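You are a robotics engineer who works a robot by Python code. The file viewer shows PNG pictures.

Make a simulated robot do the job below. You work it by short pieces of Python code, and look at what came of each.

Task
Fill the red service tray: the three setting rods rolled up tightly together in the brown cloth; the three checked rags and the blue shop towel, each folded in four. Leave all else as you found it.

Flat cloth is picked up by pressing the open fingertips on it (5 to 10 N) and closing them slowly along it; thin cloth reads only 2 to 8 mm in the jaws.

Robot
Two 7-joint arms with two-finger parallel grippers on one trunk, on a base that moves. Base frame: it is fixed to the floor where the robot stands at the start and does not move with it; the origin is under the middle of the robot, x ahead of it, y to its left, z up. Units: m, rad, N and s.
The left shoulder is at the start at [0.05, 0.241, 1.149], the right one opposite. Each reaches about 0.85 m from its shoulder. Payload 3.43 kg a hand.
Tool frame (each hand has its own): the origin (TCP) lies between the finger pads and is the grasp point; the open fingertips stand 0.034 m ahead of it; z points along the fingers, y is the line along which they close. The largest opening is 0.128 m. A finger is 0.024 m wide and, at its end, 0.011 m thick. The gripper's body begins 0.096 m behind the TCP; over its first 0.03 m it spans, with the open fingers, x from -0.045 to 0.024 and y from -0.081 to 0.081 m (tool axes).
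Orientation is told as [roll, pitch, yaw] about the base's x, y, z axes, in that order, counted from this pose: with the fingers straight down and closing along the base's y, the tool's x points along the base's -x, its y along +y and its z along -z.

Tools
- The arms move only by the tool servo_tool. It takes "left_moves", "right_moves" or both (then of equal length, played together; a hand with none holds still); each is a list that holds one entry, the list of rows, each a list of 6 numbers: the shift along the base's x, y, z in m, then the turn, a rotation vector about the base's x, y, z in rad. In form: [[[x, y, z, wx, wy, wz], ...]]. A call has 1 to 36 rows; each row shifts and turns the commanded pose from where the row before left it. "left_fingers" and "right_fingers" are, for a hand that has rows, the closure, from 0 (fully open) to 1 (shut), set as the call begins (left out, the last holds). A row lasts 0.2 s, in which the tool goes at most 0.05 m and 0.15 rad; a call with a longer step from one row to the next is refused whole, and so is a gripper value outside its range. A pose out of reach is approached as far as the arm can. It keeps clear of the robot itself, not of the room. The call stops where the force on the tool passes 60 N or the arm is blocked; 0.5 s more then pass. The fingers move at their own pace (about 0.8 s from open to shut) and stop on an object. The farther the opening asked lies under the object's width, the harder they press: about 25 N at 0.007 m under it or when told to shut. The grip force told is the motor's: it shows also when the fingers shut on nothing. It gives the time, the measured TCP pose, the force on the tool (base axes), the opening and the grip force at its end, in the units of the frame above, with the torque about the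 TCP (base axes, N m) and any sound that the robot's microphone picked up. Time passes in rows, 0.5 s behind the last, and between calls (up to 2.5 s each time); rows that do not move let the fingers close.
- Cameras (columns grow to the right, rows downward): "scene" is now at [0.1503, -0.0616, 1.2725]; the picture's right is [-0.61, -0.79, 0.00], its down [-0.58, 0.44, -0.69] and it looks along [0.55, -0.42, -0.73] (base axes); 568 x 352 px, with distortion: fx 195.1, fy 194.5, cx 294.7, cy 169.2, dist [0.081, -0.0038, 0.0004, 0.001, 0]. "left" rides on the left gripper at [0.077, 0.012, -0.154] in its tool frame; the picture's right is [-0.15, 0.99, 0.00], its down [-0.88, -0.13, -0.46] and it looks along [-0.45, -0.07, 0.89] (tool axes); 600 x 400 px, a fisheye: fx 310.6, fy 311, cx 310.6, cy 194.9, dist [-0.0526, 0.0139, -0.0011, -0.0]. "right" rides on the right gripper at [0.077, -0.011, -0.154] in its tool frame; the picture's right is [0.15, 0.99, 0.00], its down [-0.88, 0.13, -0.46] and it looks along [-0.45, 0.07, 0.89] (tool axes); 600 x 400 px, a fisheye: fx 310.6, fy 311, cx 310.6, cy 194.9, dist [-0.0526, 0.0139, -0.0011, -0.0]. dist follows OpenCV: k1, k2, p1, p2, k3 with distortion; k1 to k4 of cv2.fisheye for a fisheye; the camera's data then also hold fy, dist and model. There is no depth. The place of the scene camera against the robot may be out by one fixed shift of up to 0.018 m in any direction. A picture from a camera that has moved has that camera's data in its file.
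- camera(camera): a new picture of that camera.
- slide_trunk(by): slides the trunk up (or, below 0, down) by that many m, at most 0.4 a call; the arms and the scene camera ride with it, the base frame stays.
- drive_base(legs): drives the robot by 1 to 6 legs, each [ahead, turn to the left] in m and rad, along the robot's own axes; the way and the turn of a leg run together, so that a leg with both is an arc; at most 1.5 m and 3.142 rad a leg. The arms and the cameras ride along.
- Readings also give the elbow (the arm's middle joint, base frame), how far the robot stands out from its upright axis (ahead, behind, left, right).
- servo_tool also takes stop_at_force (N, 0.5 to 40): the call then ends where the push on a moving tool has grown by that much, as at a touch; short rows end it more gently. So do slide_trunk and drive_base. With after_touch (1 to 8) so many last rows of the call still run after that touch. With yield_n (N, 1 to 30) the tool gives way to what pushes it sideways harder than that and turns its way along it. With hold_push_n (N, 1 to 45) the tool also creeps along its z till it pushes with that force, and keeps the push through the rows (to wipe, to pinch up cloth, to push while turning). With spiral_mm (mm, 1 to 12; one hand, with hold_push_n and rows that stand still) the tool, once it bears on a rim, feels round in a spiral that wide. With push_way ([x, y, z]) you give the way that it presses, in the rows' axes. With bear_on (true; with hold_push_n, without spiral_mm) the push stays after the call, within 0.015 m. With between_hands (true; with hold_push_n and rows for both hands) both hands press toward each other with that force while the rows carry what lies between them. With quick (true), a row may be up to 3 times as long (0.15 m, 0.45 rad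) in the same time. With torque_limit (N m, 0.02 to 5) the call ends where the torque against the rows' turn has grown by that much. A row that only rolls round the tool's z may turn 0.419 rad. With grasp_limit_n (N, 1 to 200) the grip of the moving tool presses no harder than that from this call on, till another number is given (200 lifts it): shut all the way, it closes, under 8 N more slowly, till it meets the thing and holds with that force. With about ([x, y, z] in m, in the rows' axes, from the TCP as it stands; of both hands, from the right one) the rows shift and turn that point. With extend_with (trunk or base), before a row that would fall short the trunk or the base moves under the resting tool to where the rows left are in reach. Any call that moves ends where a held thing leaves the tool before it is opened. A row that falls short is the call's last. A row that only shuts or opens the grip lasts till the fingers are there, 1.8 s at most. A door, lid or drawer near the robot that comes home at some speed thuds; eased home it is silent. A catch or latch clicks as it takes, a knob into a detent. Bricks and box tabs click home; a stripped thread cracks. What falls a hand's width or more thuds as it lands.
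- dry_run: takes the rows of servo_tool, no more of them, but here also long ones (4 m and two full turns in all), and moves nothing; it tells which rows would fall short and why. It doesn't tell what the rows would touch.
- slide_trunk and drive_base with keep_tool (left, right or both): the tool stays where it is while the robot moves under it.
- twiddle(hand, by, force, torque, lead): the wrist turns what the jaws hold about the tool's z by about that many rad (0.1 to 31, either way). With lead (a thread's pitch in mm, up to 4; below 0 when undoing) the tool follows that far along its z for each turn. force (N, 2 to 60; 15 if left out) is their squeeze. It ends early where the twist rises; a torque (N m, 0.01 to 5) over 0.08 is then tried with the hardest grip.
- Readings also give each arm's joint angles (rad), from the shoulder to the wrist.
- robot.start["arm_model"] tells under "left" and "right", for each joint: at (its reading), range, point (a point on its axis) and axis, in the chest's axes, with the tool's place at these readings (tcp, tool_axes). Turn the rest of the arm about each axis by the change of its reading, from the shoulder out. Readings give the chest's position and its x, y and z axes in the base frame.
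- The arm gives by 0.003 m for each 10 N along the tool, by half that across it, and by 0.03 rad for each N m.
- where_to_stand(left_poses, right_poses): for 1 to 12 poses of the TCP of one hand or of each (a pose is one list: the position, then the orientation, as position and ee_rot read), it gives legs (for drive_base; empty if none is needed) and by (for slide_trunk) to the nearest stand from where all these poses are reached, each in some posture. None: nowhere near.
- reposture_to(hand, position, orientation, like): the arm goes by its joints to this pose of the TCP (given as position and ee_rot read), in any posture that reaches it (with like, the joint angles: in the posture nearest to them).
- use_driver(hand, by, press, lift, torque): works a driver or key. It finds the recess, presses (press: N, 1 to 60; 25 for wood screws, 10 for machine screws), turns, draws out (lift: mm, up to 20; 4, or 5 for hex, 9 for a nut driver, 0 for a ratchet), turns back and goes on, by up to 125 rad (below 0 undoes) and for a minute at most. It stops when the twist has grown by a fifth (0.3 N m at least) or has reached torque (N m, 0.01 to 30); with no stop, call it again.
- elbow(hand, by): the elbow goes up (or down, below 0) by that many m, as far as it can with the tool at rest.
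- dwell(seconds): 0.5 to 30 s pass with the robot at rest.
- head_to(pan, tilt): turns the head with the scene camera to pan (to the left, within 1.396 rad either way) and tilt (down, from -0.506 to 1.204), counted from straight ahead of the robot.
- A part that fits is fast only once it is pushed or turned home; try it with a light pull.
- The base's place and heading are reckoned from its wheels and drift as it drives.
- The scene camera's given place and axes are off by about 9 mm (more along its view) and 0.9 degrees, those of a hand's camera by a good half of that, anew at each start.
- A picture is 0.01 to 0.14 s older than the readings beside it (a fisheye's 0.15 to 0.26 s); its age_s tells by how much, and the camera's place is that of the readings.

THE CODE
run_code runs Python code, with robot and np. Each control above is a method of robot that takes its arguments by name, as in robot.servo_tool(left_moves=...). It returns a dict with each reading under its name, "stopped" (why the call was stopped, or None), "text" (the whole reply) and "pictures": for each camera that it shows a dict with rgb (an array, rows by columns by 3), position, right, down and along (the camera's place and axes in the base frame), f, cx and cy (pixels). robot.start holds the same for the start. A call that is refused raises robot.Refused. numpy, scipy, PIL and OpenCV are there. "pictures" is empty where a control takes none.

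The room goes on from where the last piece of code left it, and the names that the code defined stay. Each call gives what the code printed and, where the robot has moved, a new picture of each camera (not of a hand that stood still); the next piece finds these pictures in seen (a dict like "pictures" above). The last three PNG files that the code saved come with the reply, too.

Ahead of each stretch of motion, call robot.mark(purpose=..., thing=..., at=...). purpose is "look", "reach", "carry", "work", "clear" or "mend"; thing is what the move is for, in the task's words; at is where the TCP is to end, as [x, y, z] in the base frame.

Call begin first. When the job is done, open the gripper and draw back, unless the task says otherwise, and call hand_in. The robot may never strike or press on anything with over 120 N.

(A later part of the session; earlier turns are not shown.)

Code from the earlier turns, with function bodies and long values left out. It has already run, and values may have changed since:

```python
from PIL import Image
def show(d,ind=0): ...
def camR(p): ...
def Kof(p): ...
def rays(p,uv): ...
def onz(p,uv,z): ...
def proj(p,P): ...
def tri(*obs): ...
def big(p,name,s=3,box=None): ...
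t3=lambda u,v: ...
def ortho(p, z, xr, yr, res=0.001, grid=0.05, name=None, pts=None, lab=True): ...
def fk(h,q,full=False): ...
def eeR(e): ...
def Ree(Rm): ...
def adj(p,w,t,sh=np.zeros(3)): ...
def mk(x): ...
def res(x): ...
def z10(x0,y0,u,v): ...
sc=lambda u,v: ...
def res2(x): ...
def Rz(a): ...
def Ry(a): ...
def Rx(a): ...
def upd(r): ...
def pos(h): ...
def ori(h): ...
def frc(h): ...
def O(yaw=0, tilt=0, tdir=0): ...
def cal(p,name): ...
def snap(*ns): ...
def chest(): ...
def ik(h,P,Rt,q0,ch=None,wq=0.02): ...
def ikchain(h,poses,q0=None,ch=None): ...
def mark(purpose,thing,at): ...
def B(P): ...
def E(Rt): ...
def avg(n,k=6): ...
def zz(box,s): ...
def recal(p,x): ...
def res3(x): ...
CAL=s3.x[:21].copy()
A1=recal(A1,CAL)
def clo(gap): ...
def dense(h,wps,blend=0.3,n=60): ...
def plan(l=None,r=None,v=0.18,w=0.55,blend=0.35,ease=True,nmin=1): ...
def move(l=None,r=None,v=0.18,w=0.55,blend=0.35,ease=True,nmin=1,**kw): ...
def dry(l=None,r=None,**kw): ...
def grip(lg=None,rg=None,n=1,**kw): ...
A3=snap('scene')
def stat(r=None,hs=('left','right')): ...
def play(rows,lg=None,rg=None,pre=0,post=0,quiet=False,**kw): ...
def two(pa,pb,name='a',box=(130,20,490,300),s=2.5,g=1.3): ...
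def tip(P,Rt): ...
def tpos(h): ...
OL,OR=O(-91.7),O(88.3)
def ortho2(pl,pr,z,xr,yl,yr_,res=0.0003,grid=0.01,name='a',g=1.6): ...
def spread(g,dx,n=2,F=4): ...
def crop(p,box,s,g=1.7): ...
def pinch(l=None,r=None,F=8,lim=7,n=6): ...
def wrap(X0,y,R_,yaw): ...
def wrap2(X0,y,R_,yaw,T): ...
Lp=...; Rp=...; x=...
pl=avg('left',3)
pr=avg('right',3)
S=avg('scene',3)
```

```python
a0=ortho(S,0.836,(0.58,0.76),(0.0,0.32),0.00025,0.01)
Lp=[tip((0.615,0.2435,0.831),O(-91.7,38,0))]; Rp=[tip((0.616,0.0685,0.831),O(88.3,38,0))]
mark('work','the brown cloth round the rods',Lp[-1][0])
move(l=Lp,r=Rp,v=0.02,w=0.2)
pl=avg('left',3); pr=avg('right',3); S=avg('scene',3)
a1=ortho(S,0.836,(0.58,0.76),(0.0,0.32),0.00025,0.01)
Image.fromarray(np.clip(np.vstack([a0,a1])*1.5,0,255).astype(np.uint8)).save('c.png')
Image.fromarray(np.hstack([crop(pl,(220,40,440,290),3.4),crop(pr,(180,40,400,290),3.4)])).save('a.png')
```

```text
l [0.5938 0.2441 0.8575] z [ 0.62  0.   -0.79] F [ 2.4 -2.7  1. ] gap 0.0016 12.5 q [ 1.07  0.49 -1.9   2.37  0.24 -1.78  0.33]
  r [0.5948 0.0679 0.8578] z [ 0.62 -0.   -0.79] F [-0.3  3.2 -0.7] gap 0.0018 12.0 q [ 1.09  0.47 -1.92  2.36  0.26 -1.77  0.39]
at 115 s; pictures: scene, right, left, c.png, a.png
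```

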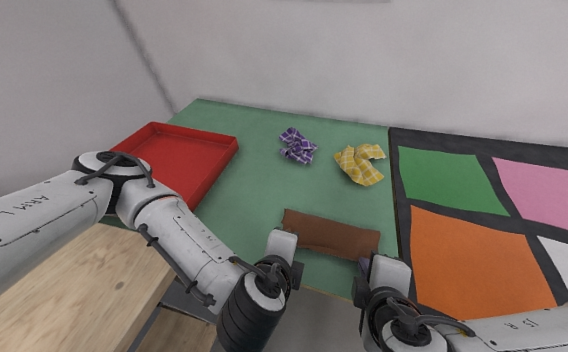

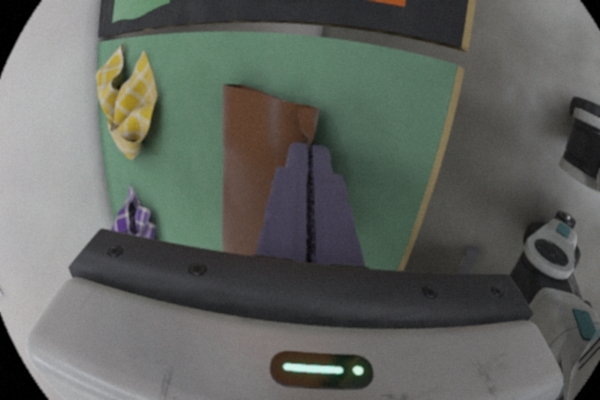

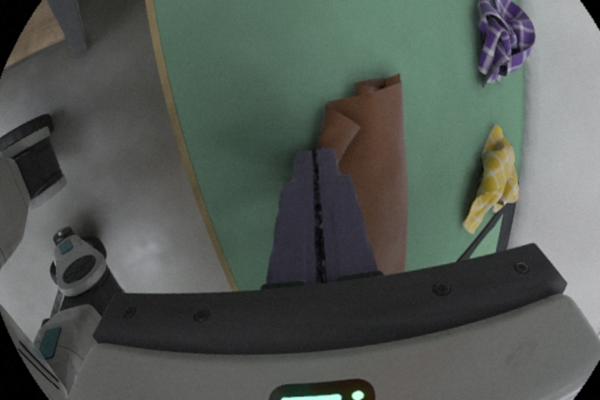

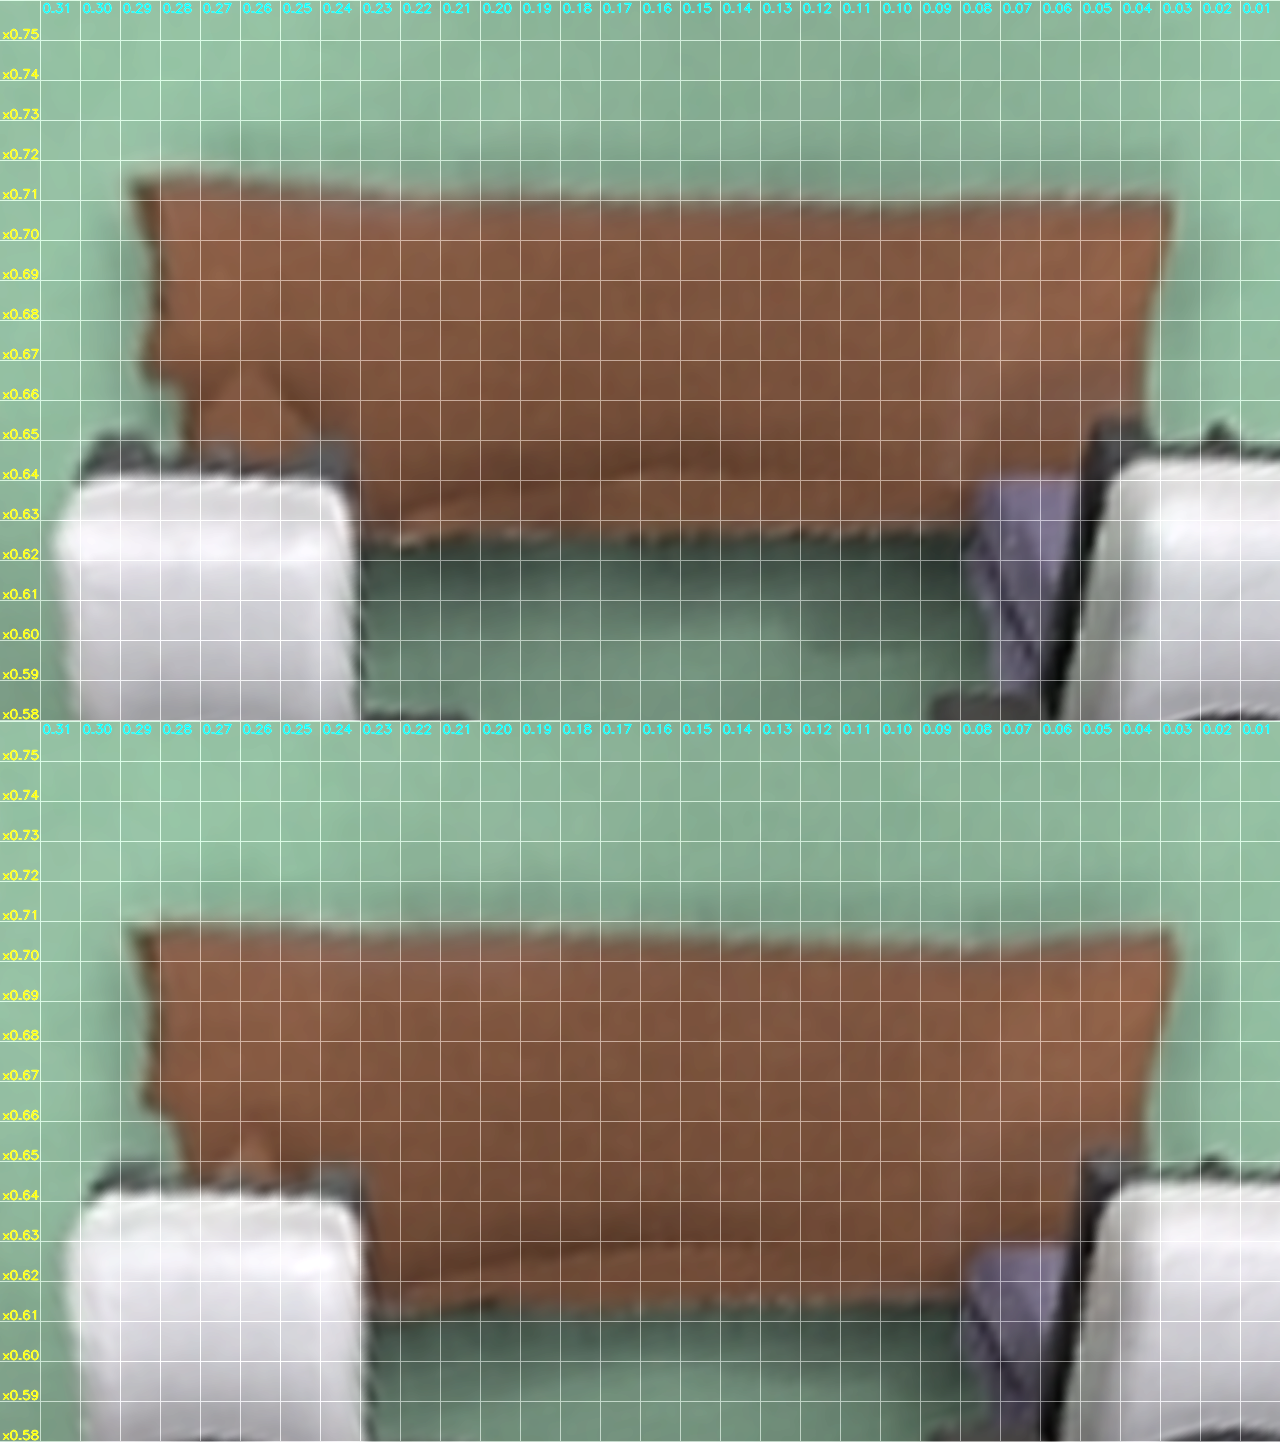

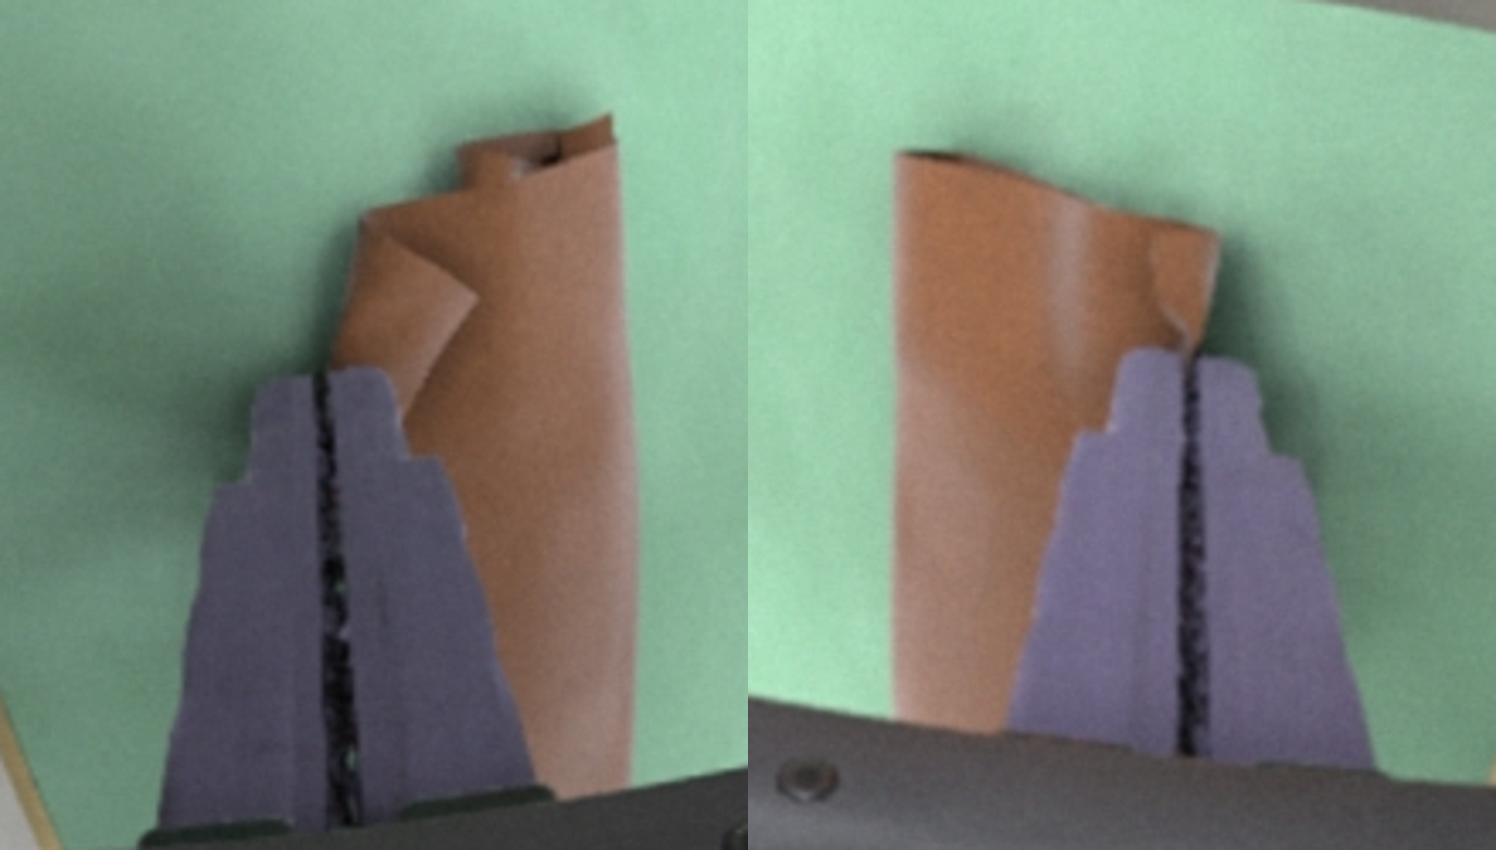

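```python
move(l=[tip((0.610,0.243,0.830),O(-91.7,36,0))],r=[tip((0.611,0.069,0.830),O(88.3,36,0))],v=0.015,ease=False)
mark('clear','the brown cloth',(0.68,0.158,0.93))
Lp=[tip((0.606,0.243,0.836),O(-91.7,33,0)),tip((0.605,0.24,0.875),O(-91.7,22,0)),tip((0.678,0.165,0.905),O(-91))]
Rp=[tip((0.607,0.069,0.836),O(88.3,33,0)),tip((0.61,0.04,0.875),O(88.3,22,0)),tip((0.70,-0.04,0.95),O(80))]
move(l=Lp,r=Rp,v=0.1,w=0.4,lg=0.016,rg=0.016,pre=2)
pl=avg('left',3); pr=avg('right',3); S=avg('scene',3)
ortho2(pl,pr,0.83,(0.56,0.76),(0.04,0.32),(0.0,0.28),0.00032)
Image.fromarray(crop(S,(255,185,405,300),9,1.6)).save('c.png')
```

```text
l [0.5902 0.2432 0.8574] z [ 0.59  0.01 -0.81] F [ 0.4 -3.  -0.7] gap 0.0016 12.6 q [ 1.06  0.49 -1.88  2.37  0.29 -1.79  0.32]
  r [0.5913 0.0689 0.857 ] z [ 0.59  0.   -0.81] F [ 1.1  2.  -0.6] gap 0.0018 12.0 q [ 1.09  0.48 -1.9   2.36  0.3  -1.76  0.39]
  l [0.6778 0.1644 0.9389] z [-0.  0. -1.] F [-0.5  1.  -1.6] gap 0.0156 0.0 q [ 1.28  0.25 -1.35  1.68  1.31 -1.74 -0.21]
  r [ 0.7005 -0.0404  0.9844] z [ 0.  0. -1.] F [-1.3  1.1 -1. ] gap 0.0159 0.0 q [ 1.41  0.78 -1.34  1.86  1.5  -1.71 -0.34]
at 119 s; pictures: scene, right, left, a.png, c.png
```

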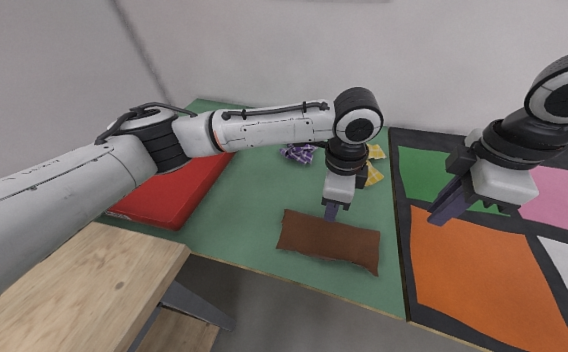

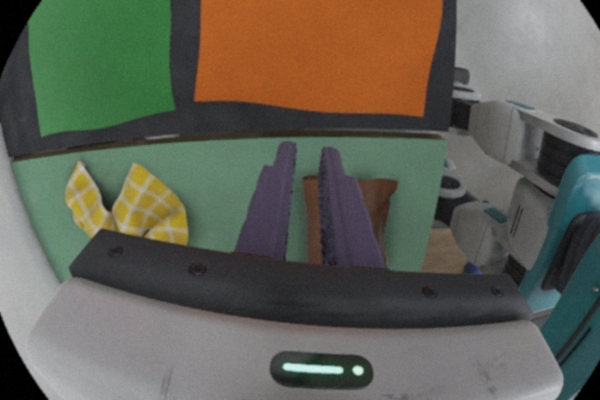

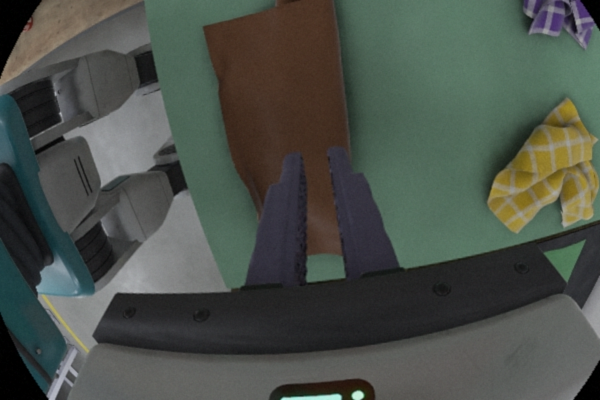

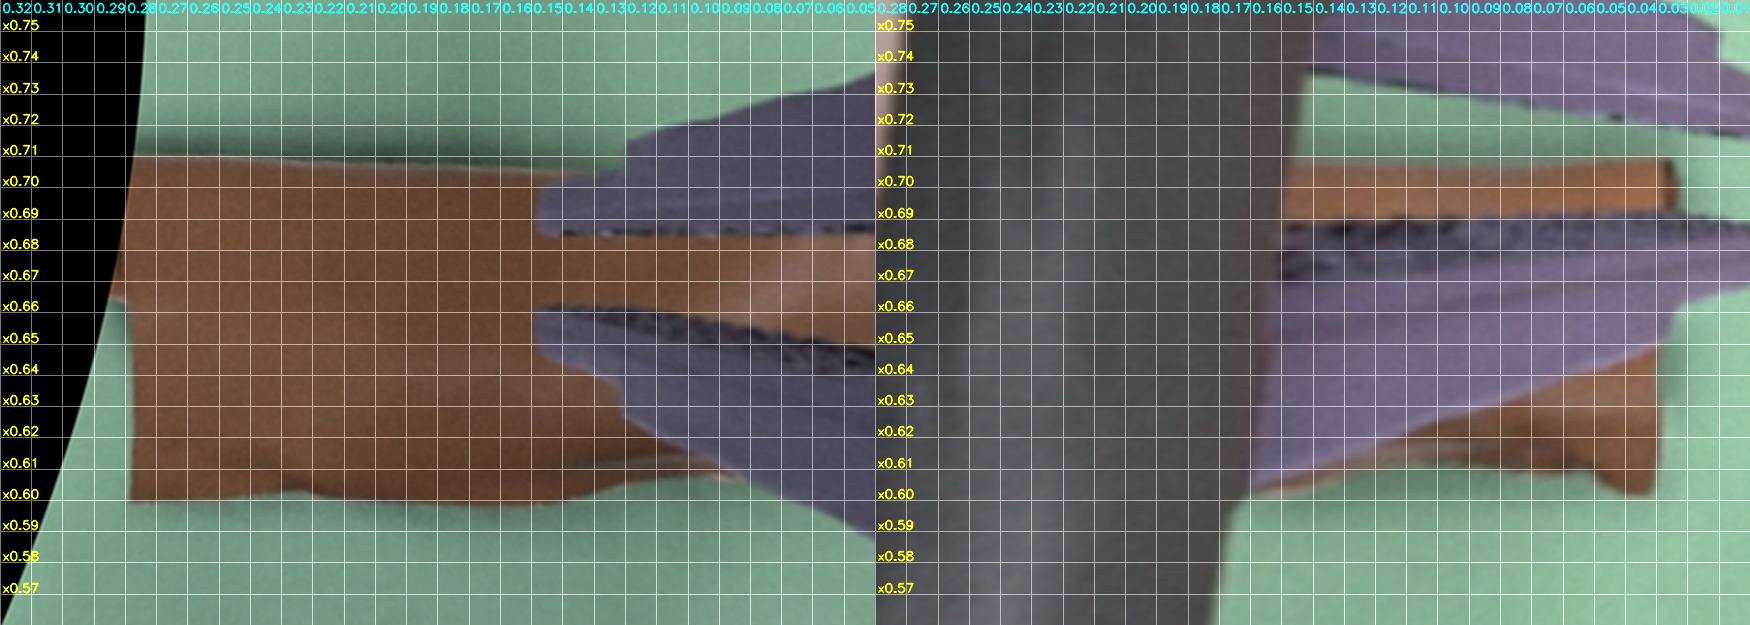

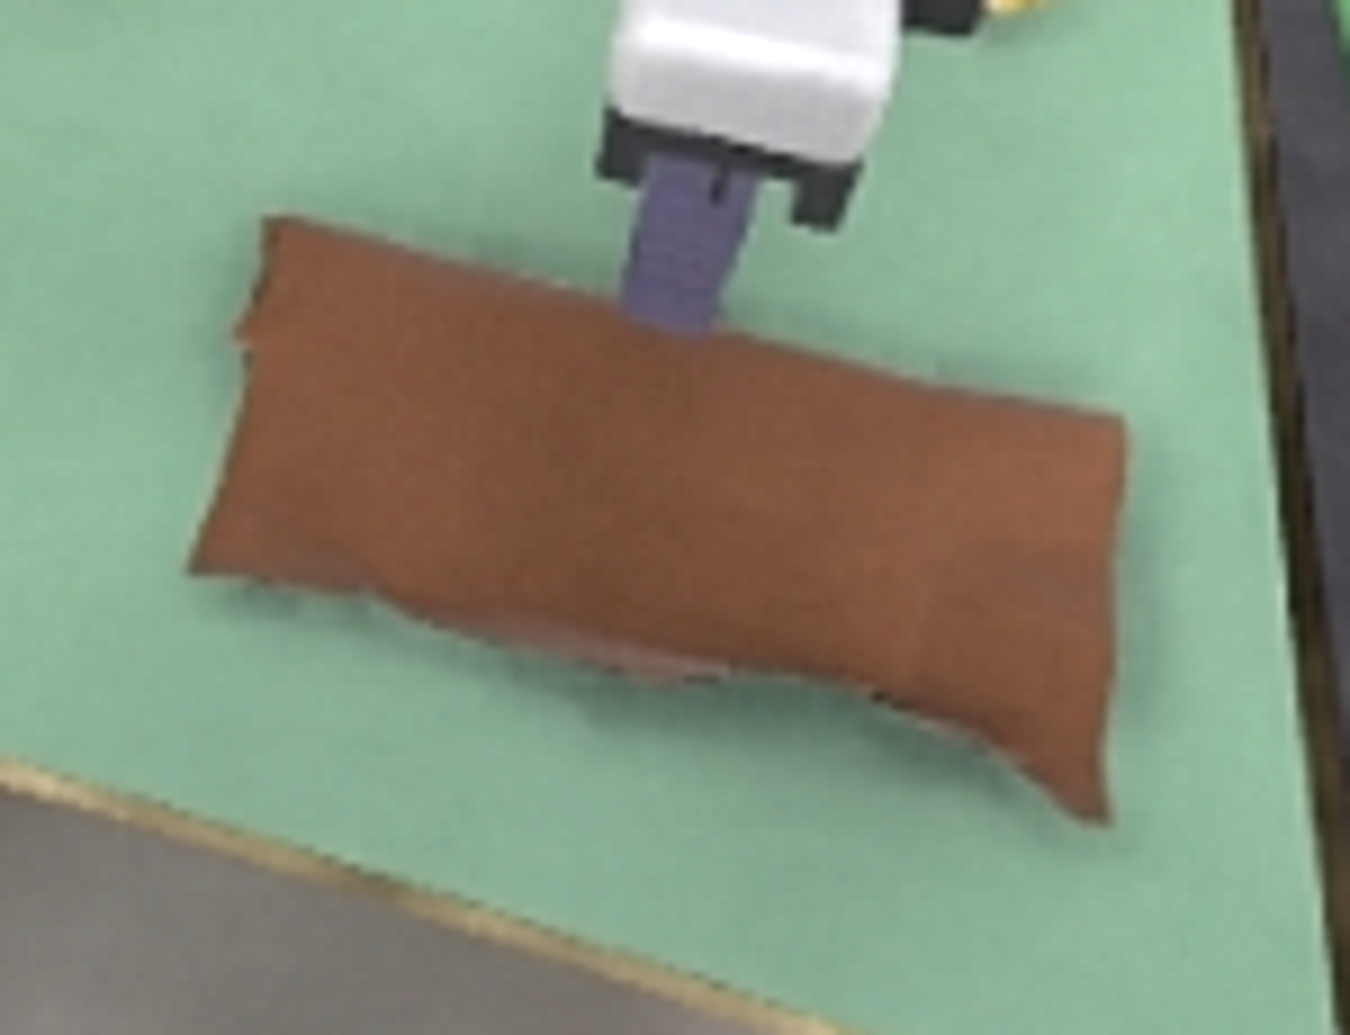

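```python
a=ortho(recal(A1,CAL),0.8725,(0.52,0.98),(0.50,0.96),0.00055,0.02); b=ortho(A3,0.8725,(0.52,0.98),(0.50,0.96),0.00055,0.02)
Image.fromarray(np.hstack([a,b])).save('b.png')
mark('reach','the roll of setting rods',(0.682,0.159,0.8585))
move(l=[tip((0.682,0.159,0.86),O(-91.5))],v=0.08,lg=0.062,ease=False,pre=1)
move(l=[tip((0.682,0.159,0.8245),O(-91.5))],v=0.04,stop_at_force=10)
pl=avg('left',3); S=avg('scene',3); big(pl,'a',3,(100,0,520,290))
Image.fromarray(crop(S,(255,185,405,300),7,1.6)).save('c.png')
```

```text
l [0.6827 0.1594 0.8938] z [-0.  0. -1.] F [ 0.7 -2.4  0.9] gap 0.0623 0.0 q [ 1.24  0.24 -1.42  1.62  1.25 -1.66 -0.25]
  l [0.6813 0.1593 0.8579] z [ 0.  0. -1.] F [1.2 0.4 1.5] gap 0.0623 0.0 q [ 1.18  0.23 -1.46  1.59  1.19 -1.6  -0.26]
at 123 s; pictures: scene, left, b.png, a.png, c.png
```

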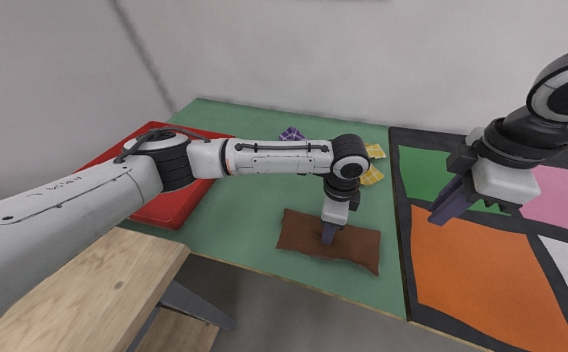

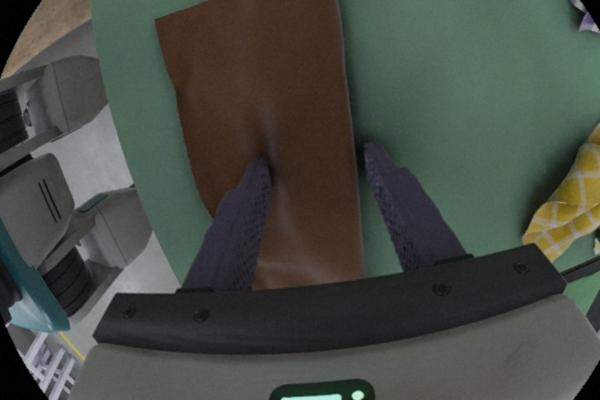

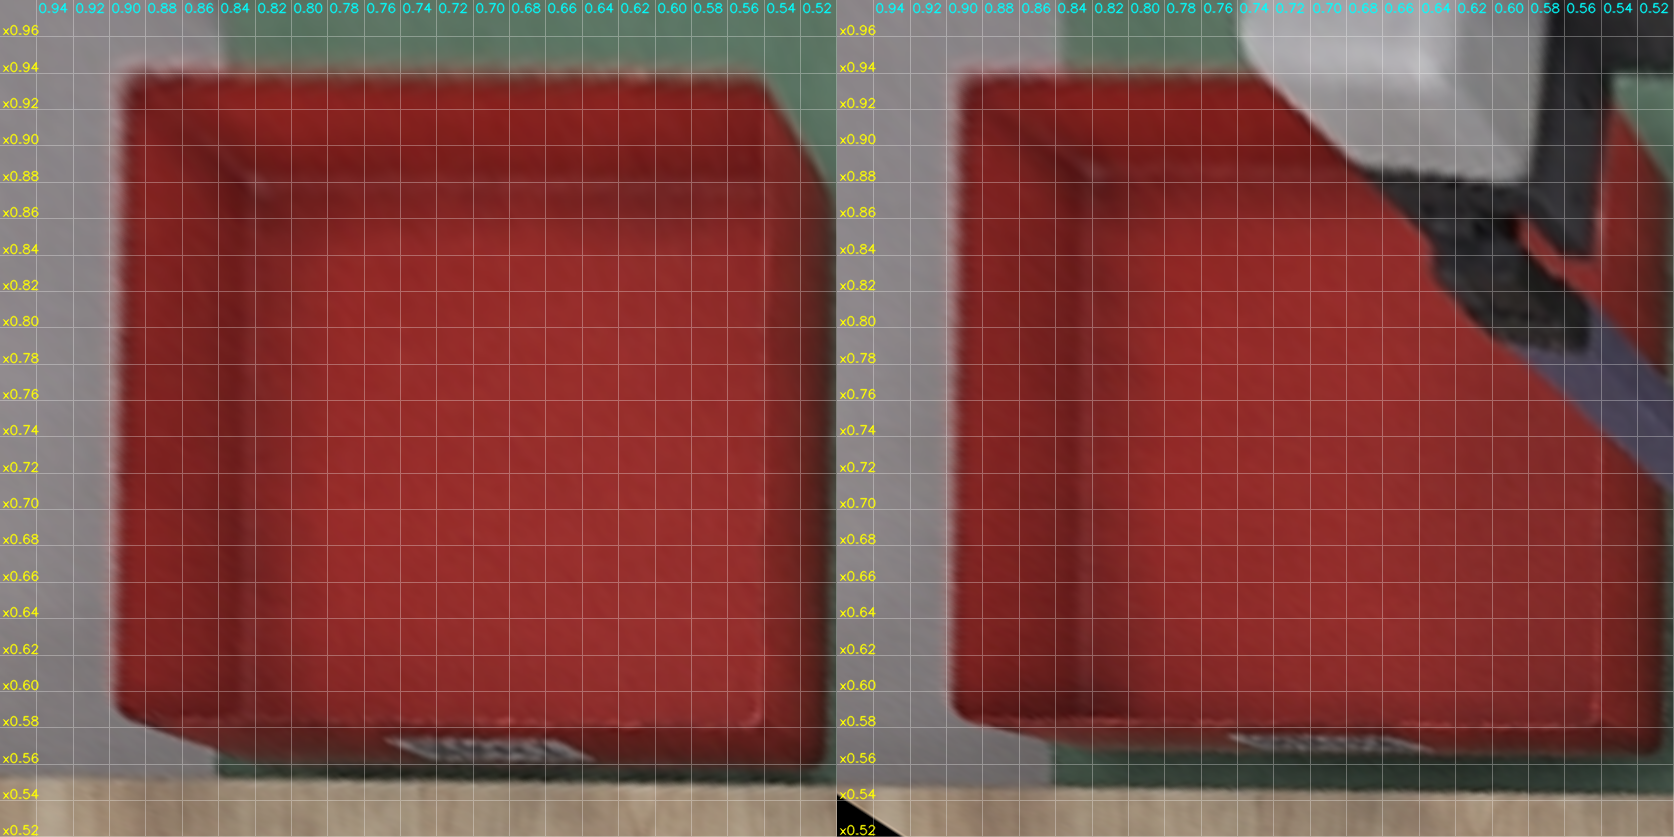

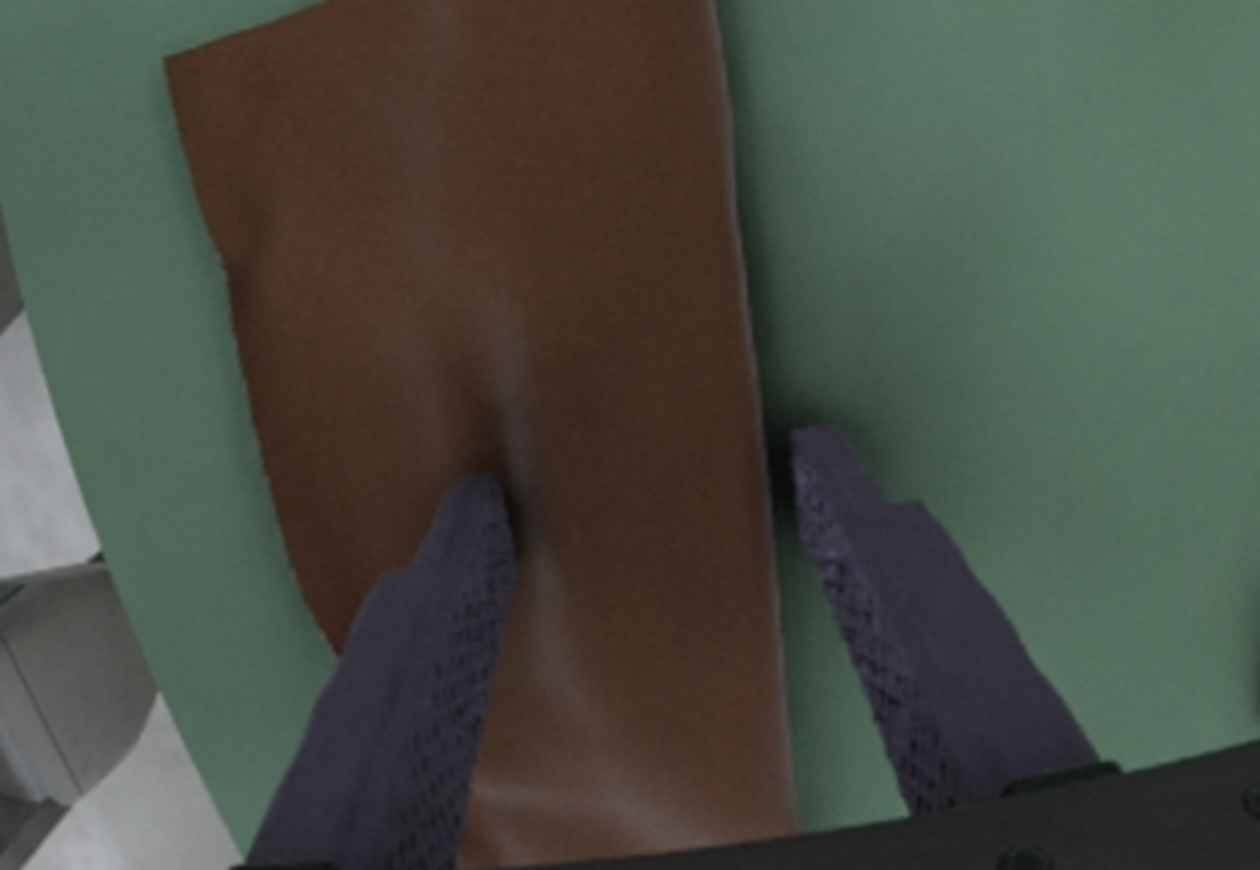

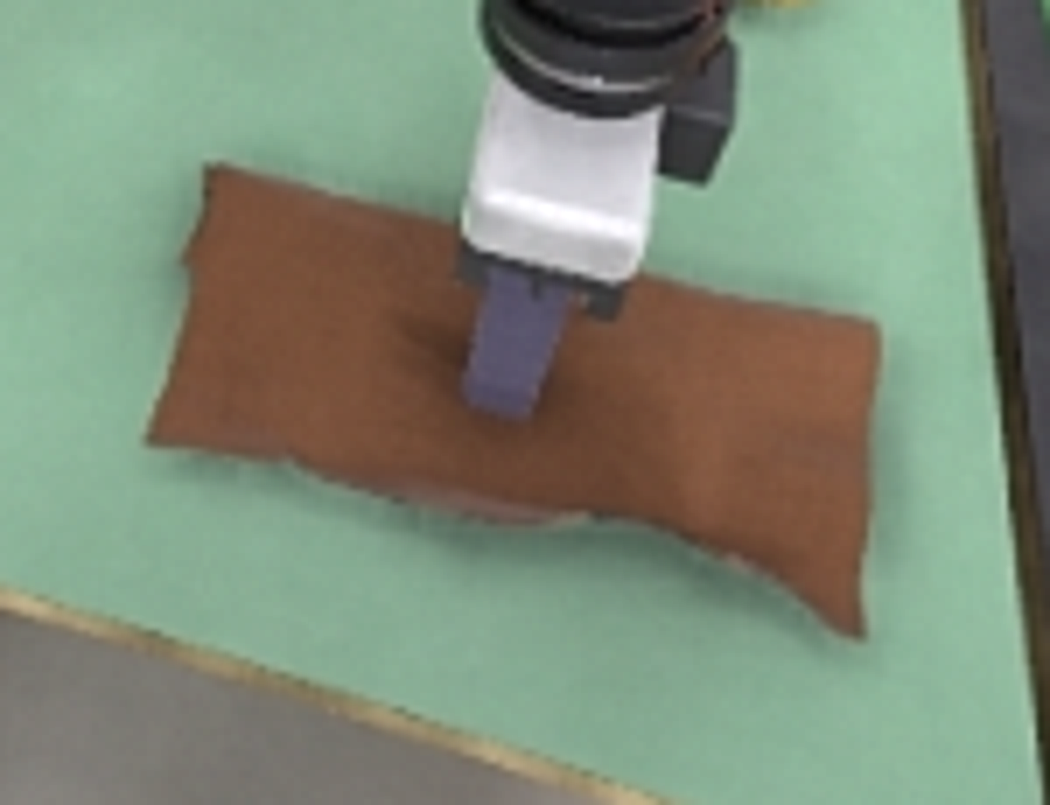

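```python
move(l=[pos('left')+(-0.002,0,0)],v=0.01,ease=False,lg=0,grasp_limit_n=7,post=5)
grip(lg=0,grasp_limit_n=24)
mark('carry','the roll of setting rods',(0.635,0.72,0.862))
move(l=[pos('left')+(0,0,0.075)],v=0.07)
pl=avg('left',3); pr=avg('right',3); S=avg('scene',3); 
Image.fromarray(np.hstack([crop(pl,(180,0,440,290),3),crop(pr,(230,110,490,400),3)])).save('a.png')
Image.fromarray(crop(S,(255,160,405,275),8,1.6)).save('c.png')
```

```text
l [0.6793 0.1588 0.8585] z [ 0.  0. -1.] F [ 3.8 -0.8 -0.2] gap 0.0446 5.1 q [ 1.18  0.23 -1.46  1.6   1.19 -1.6  -0.25]
  l [0.6793 0.1588 0.8586] z [ 0.  0. -1.] F [ 2.2  0.6 -0.1] gap 0.0437 24.4 q [ 1.18  0.23 -1.46  1.6   1.19 -1.6  -0.25]
  l [0.6796 0.1587 0.9334] z [ 0.  0. -1.] F [-1.2 -1.5 -3.3] gap 0.0437 24.6 q [ 1.29  0.23 -1.36  1.66  1.3  -1.74 -0.22]
at 128 s; pictures: scene, left, a.png, c.png
```

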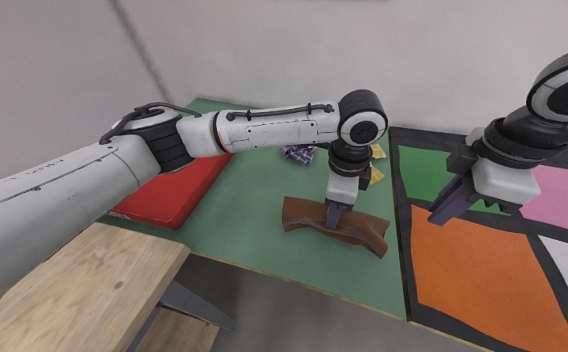

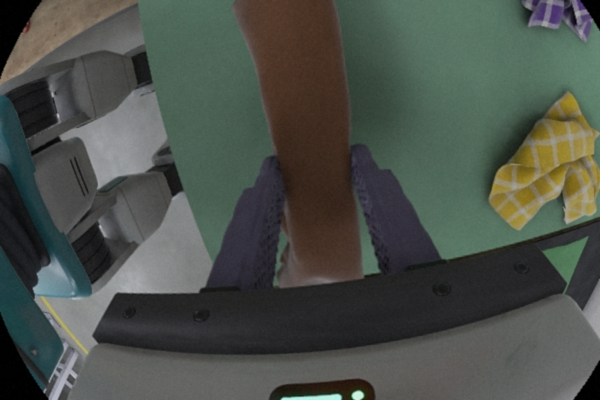

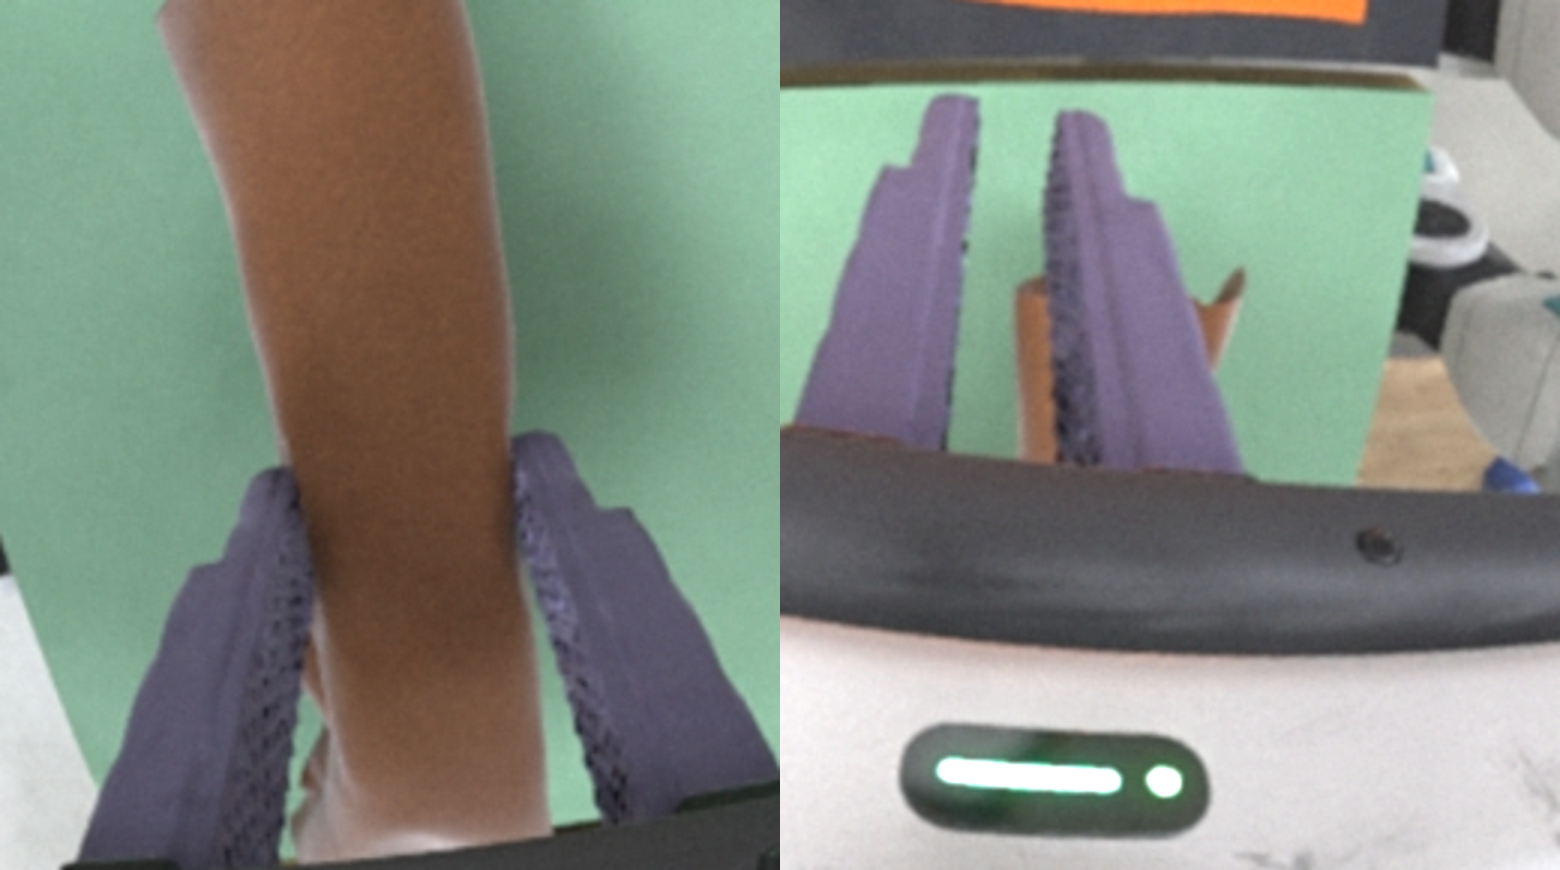

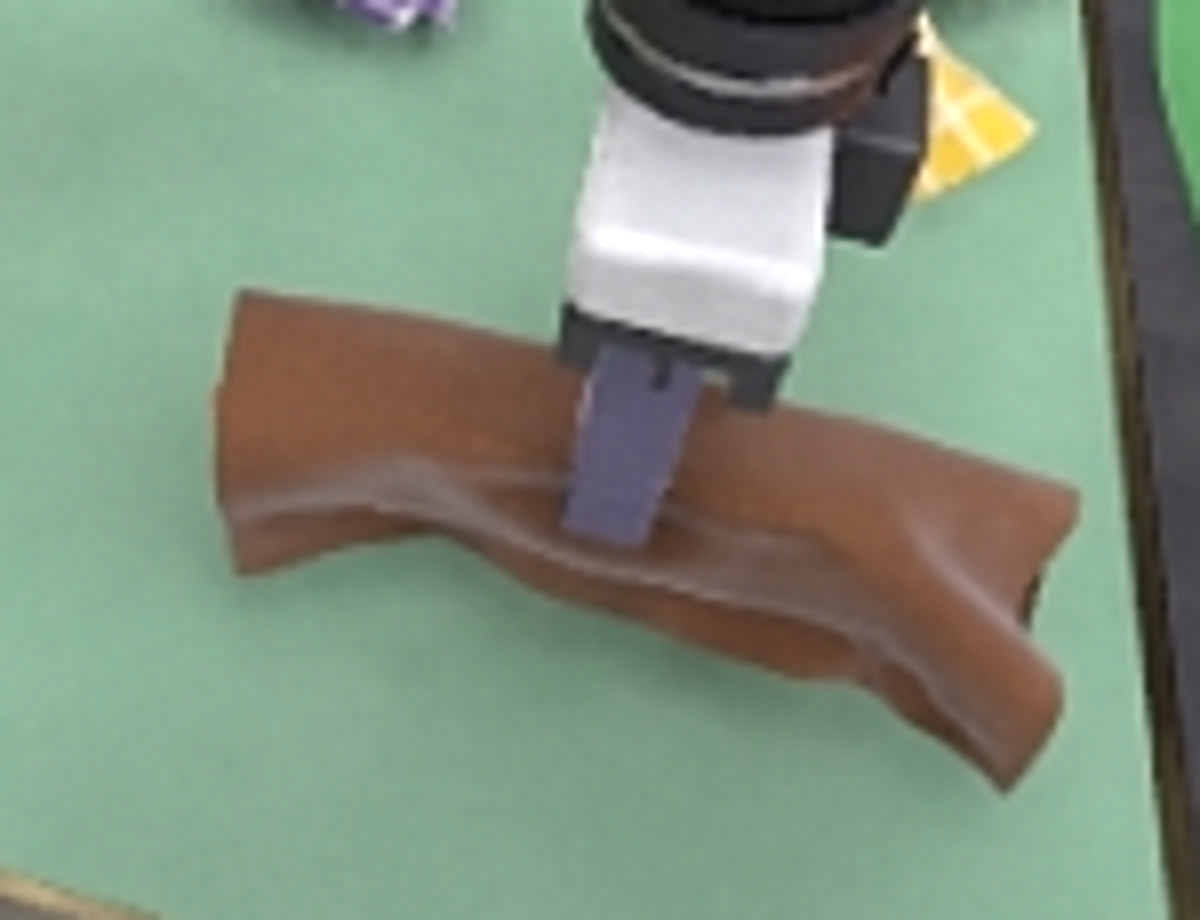

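```python
Lp=[((0.69,0.20,0.99),O(-91)),((0.765,0.68,0.99),O(-90.3,15,0)),tip((0.78,0.72,0.875),O(-90.3,22,0))]
x=dry(l=Lp)
move(l=Lp,v=0.17,blend=0.3)
r=upd(robot.head_to(pan=0.7,tilt=0.75))
pl=avg('left',3); S=avg('scene',3); big(S,'c',5,(120,80,420,280)); big(pl,'a',2)
```

```text
DRY every row is in reach
  l [0.767  0.7212 0.9062] z [ 0.37 -0.   -0.93] F [ 0.4 -1.9 -1.6] gap 0.0421 21.1 q [ 1.03  1.37 -1.19  1.36  1.51 -1.02 -1.61]
at 134 s; pictures: scene, left, c.png, a.png
```

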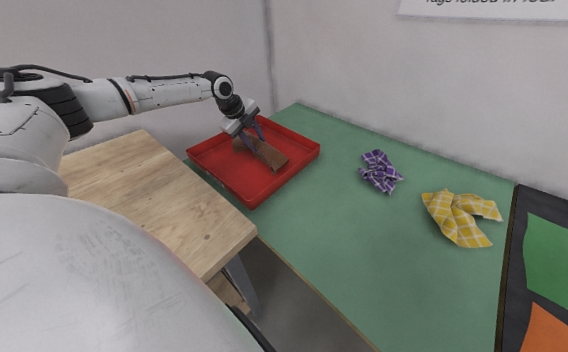

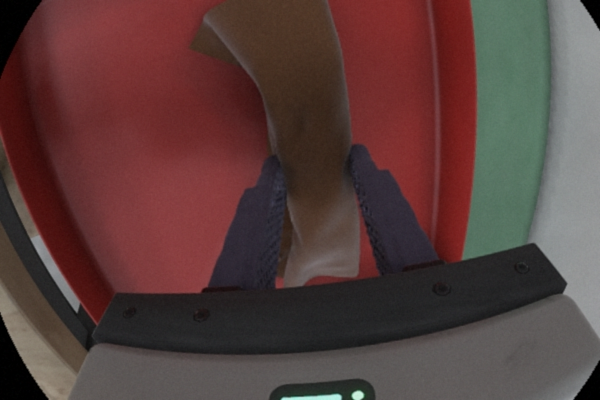

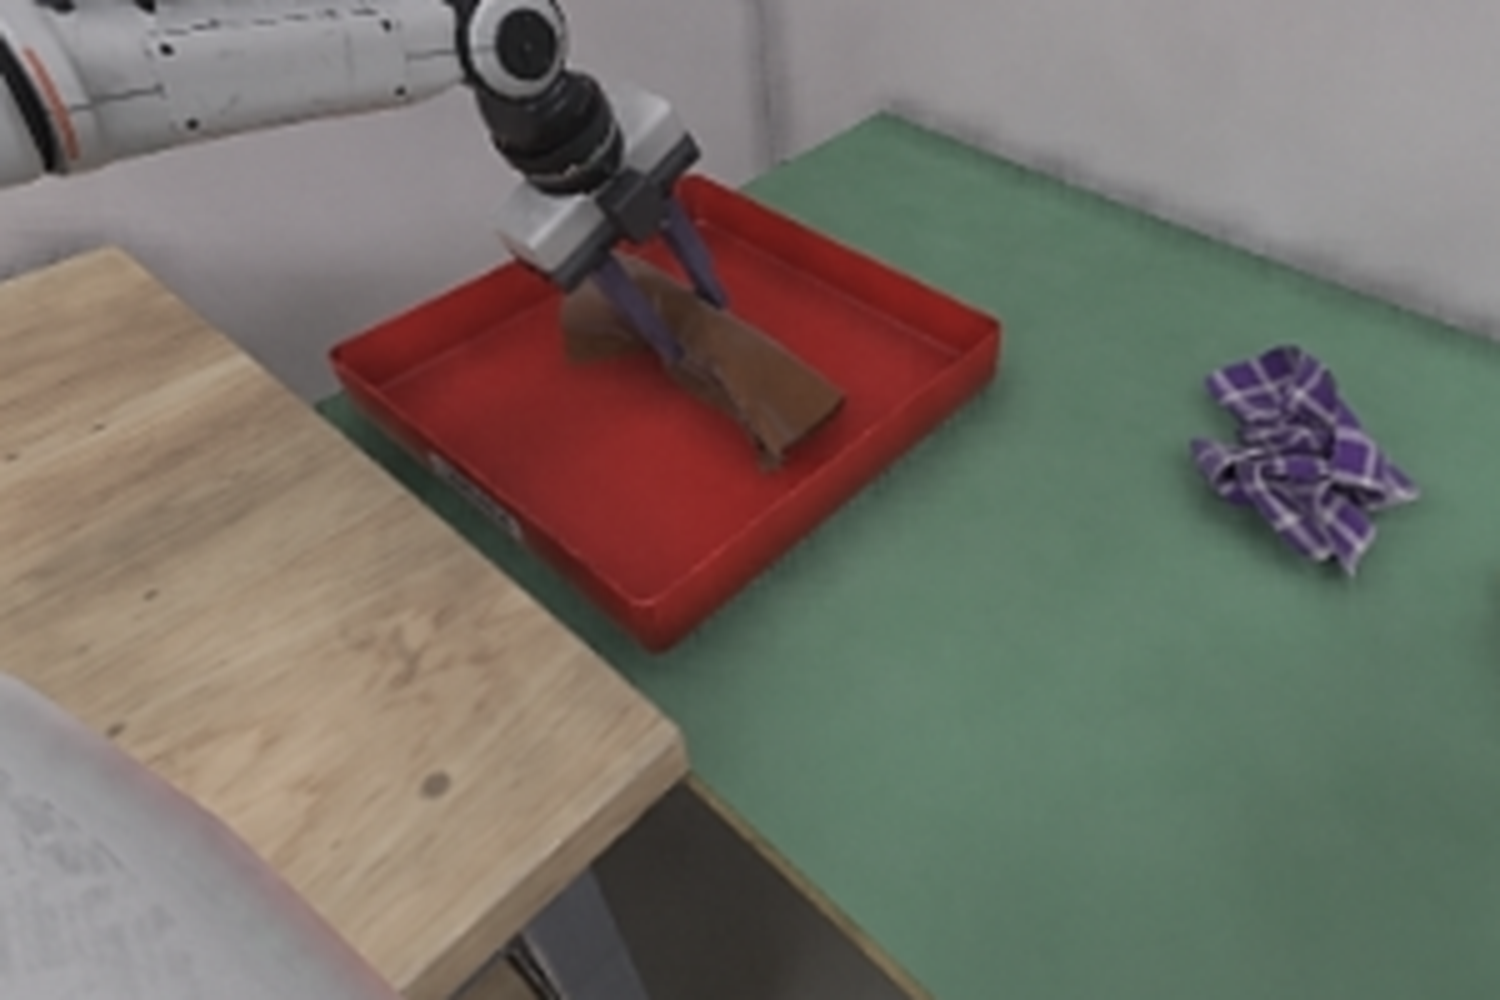

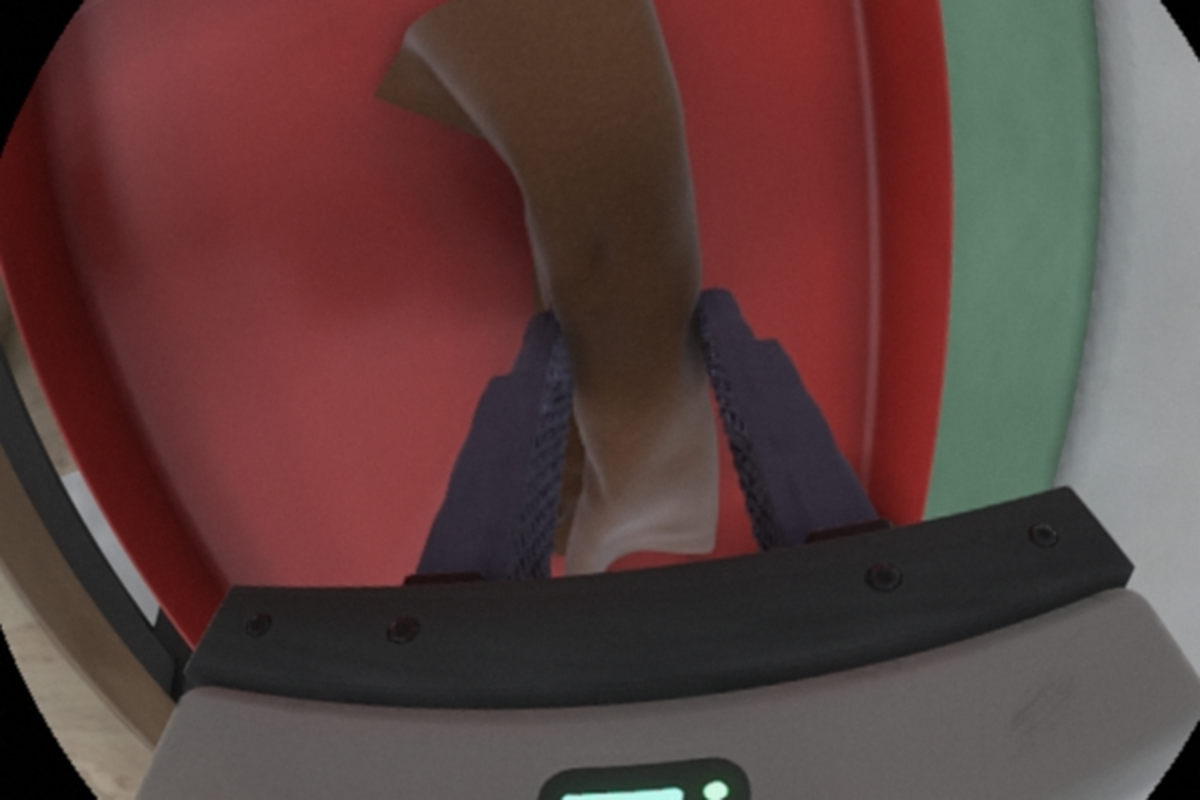

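```python
Lp=[tip((0.755,0.72,0.866),O(-90.3,22,0)),tip((0.72,0.72,0.853),O(-90.3,17,0)),tip((0.685,0.72,0.841),O(-90.3,8,0)),tip((0.662,0.72,0.834),O(-90.3,1,0))]
move(l=Lp,v=0.06,w=0.3,blend=0.5)
pl=avg('left',3); S=avg('scene',3); big(S,'c',9,(175,100,335,220)); big(pl,'a',2)
```

```text
STOPPED stopped in row 7 (left hand): the held thing left the tool; the commanded pose is now the measured one
  | stopped in row 7 (left hand): the held thing left the tool; the commanded pose is now the measured one
  l [0.7085 0.7198 0.8857] z [ 0.29  0.   -0.96] F [ 2.4 -1.4  2. ] gap 0.0 19.8 q [ 0.95  1.49 -1.22  1.5   1.53 -1.01 -1.55]
at 138 s; pictures: scene, left, c.png, a.png
```

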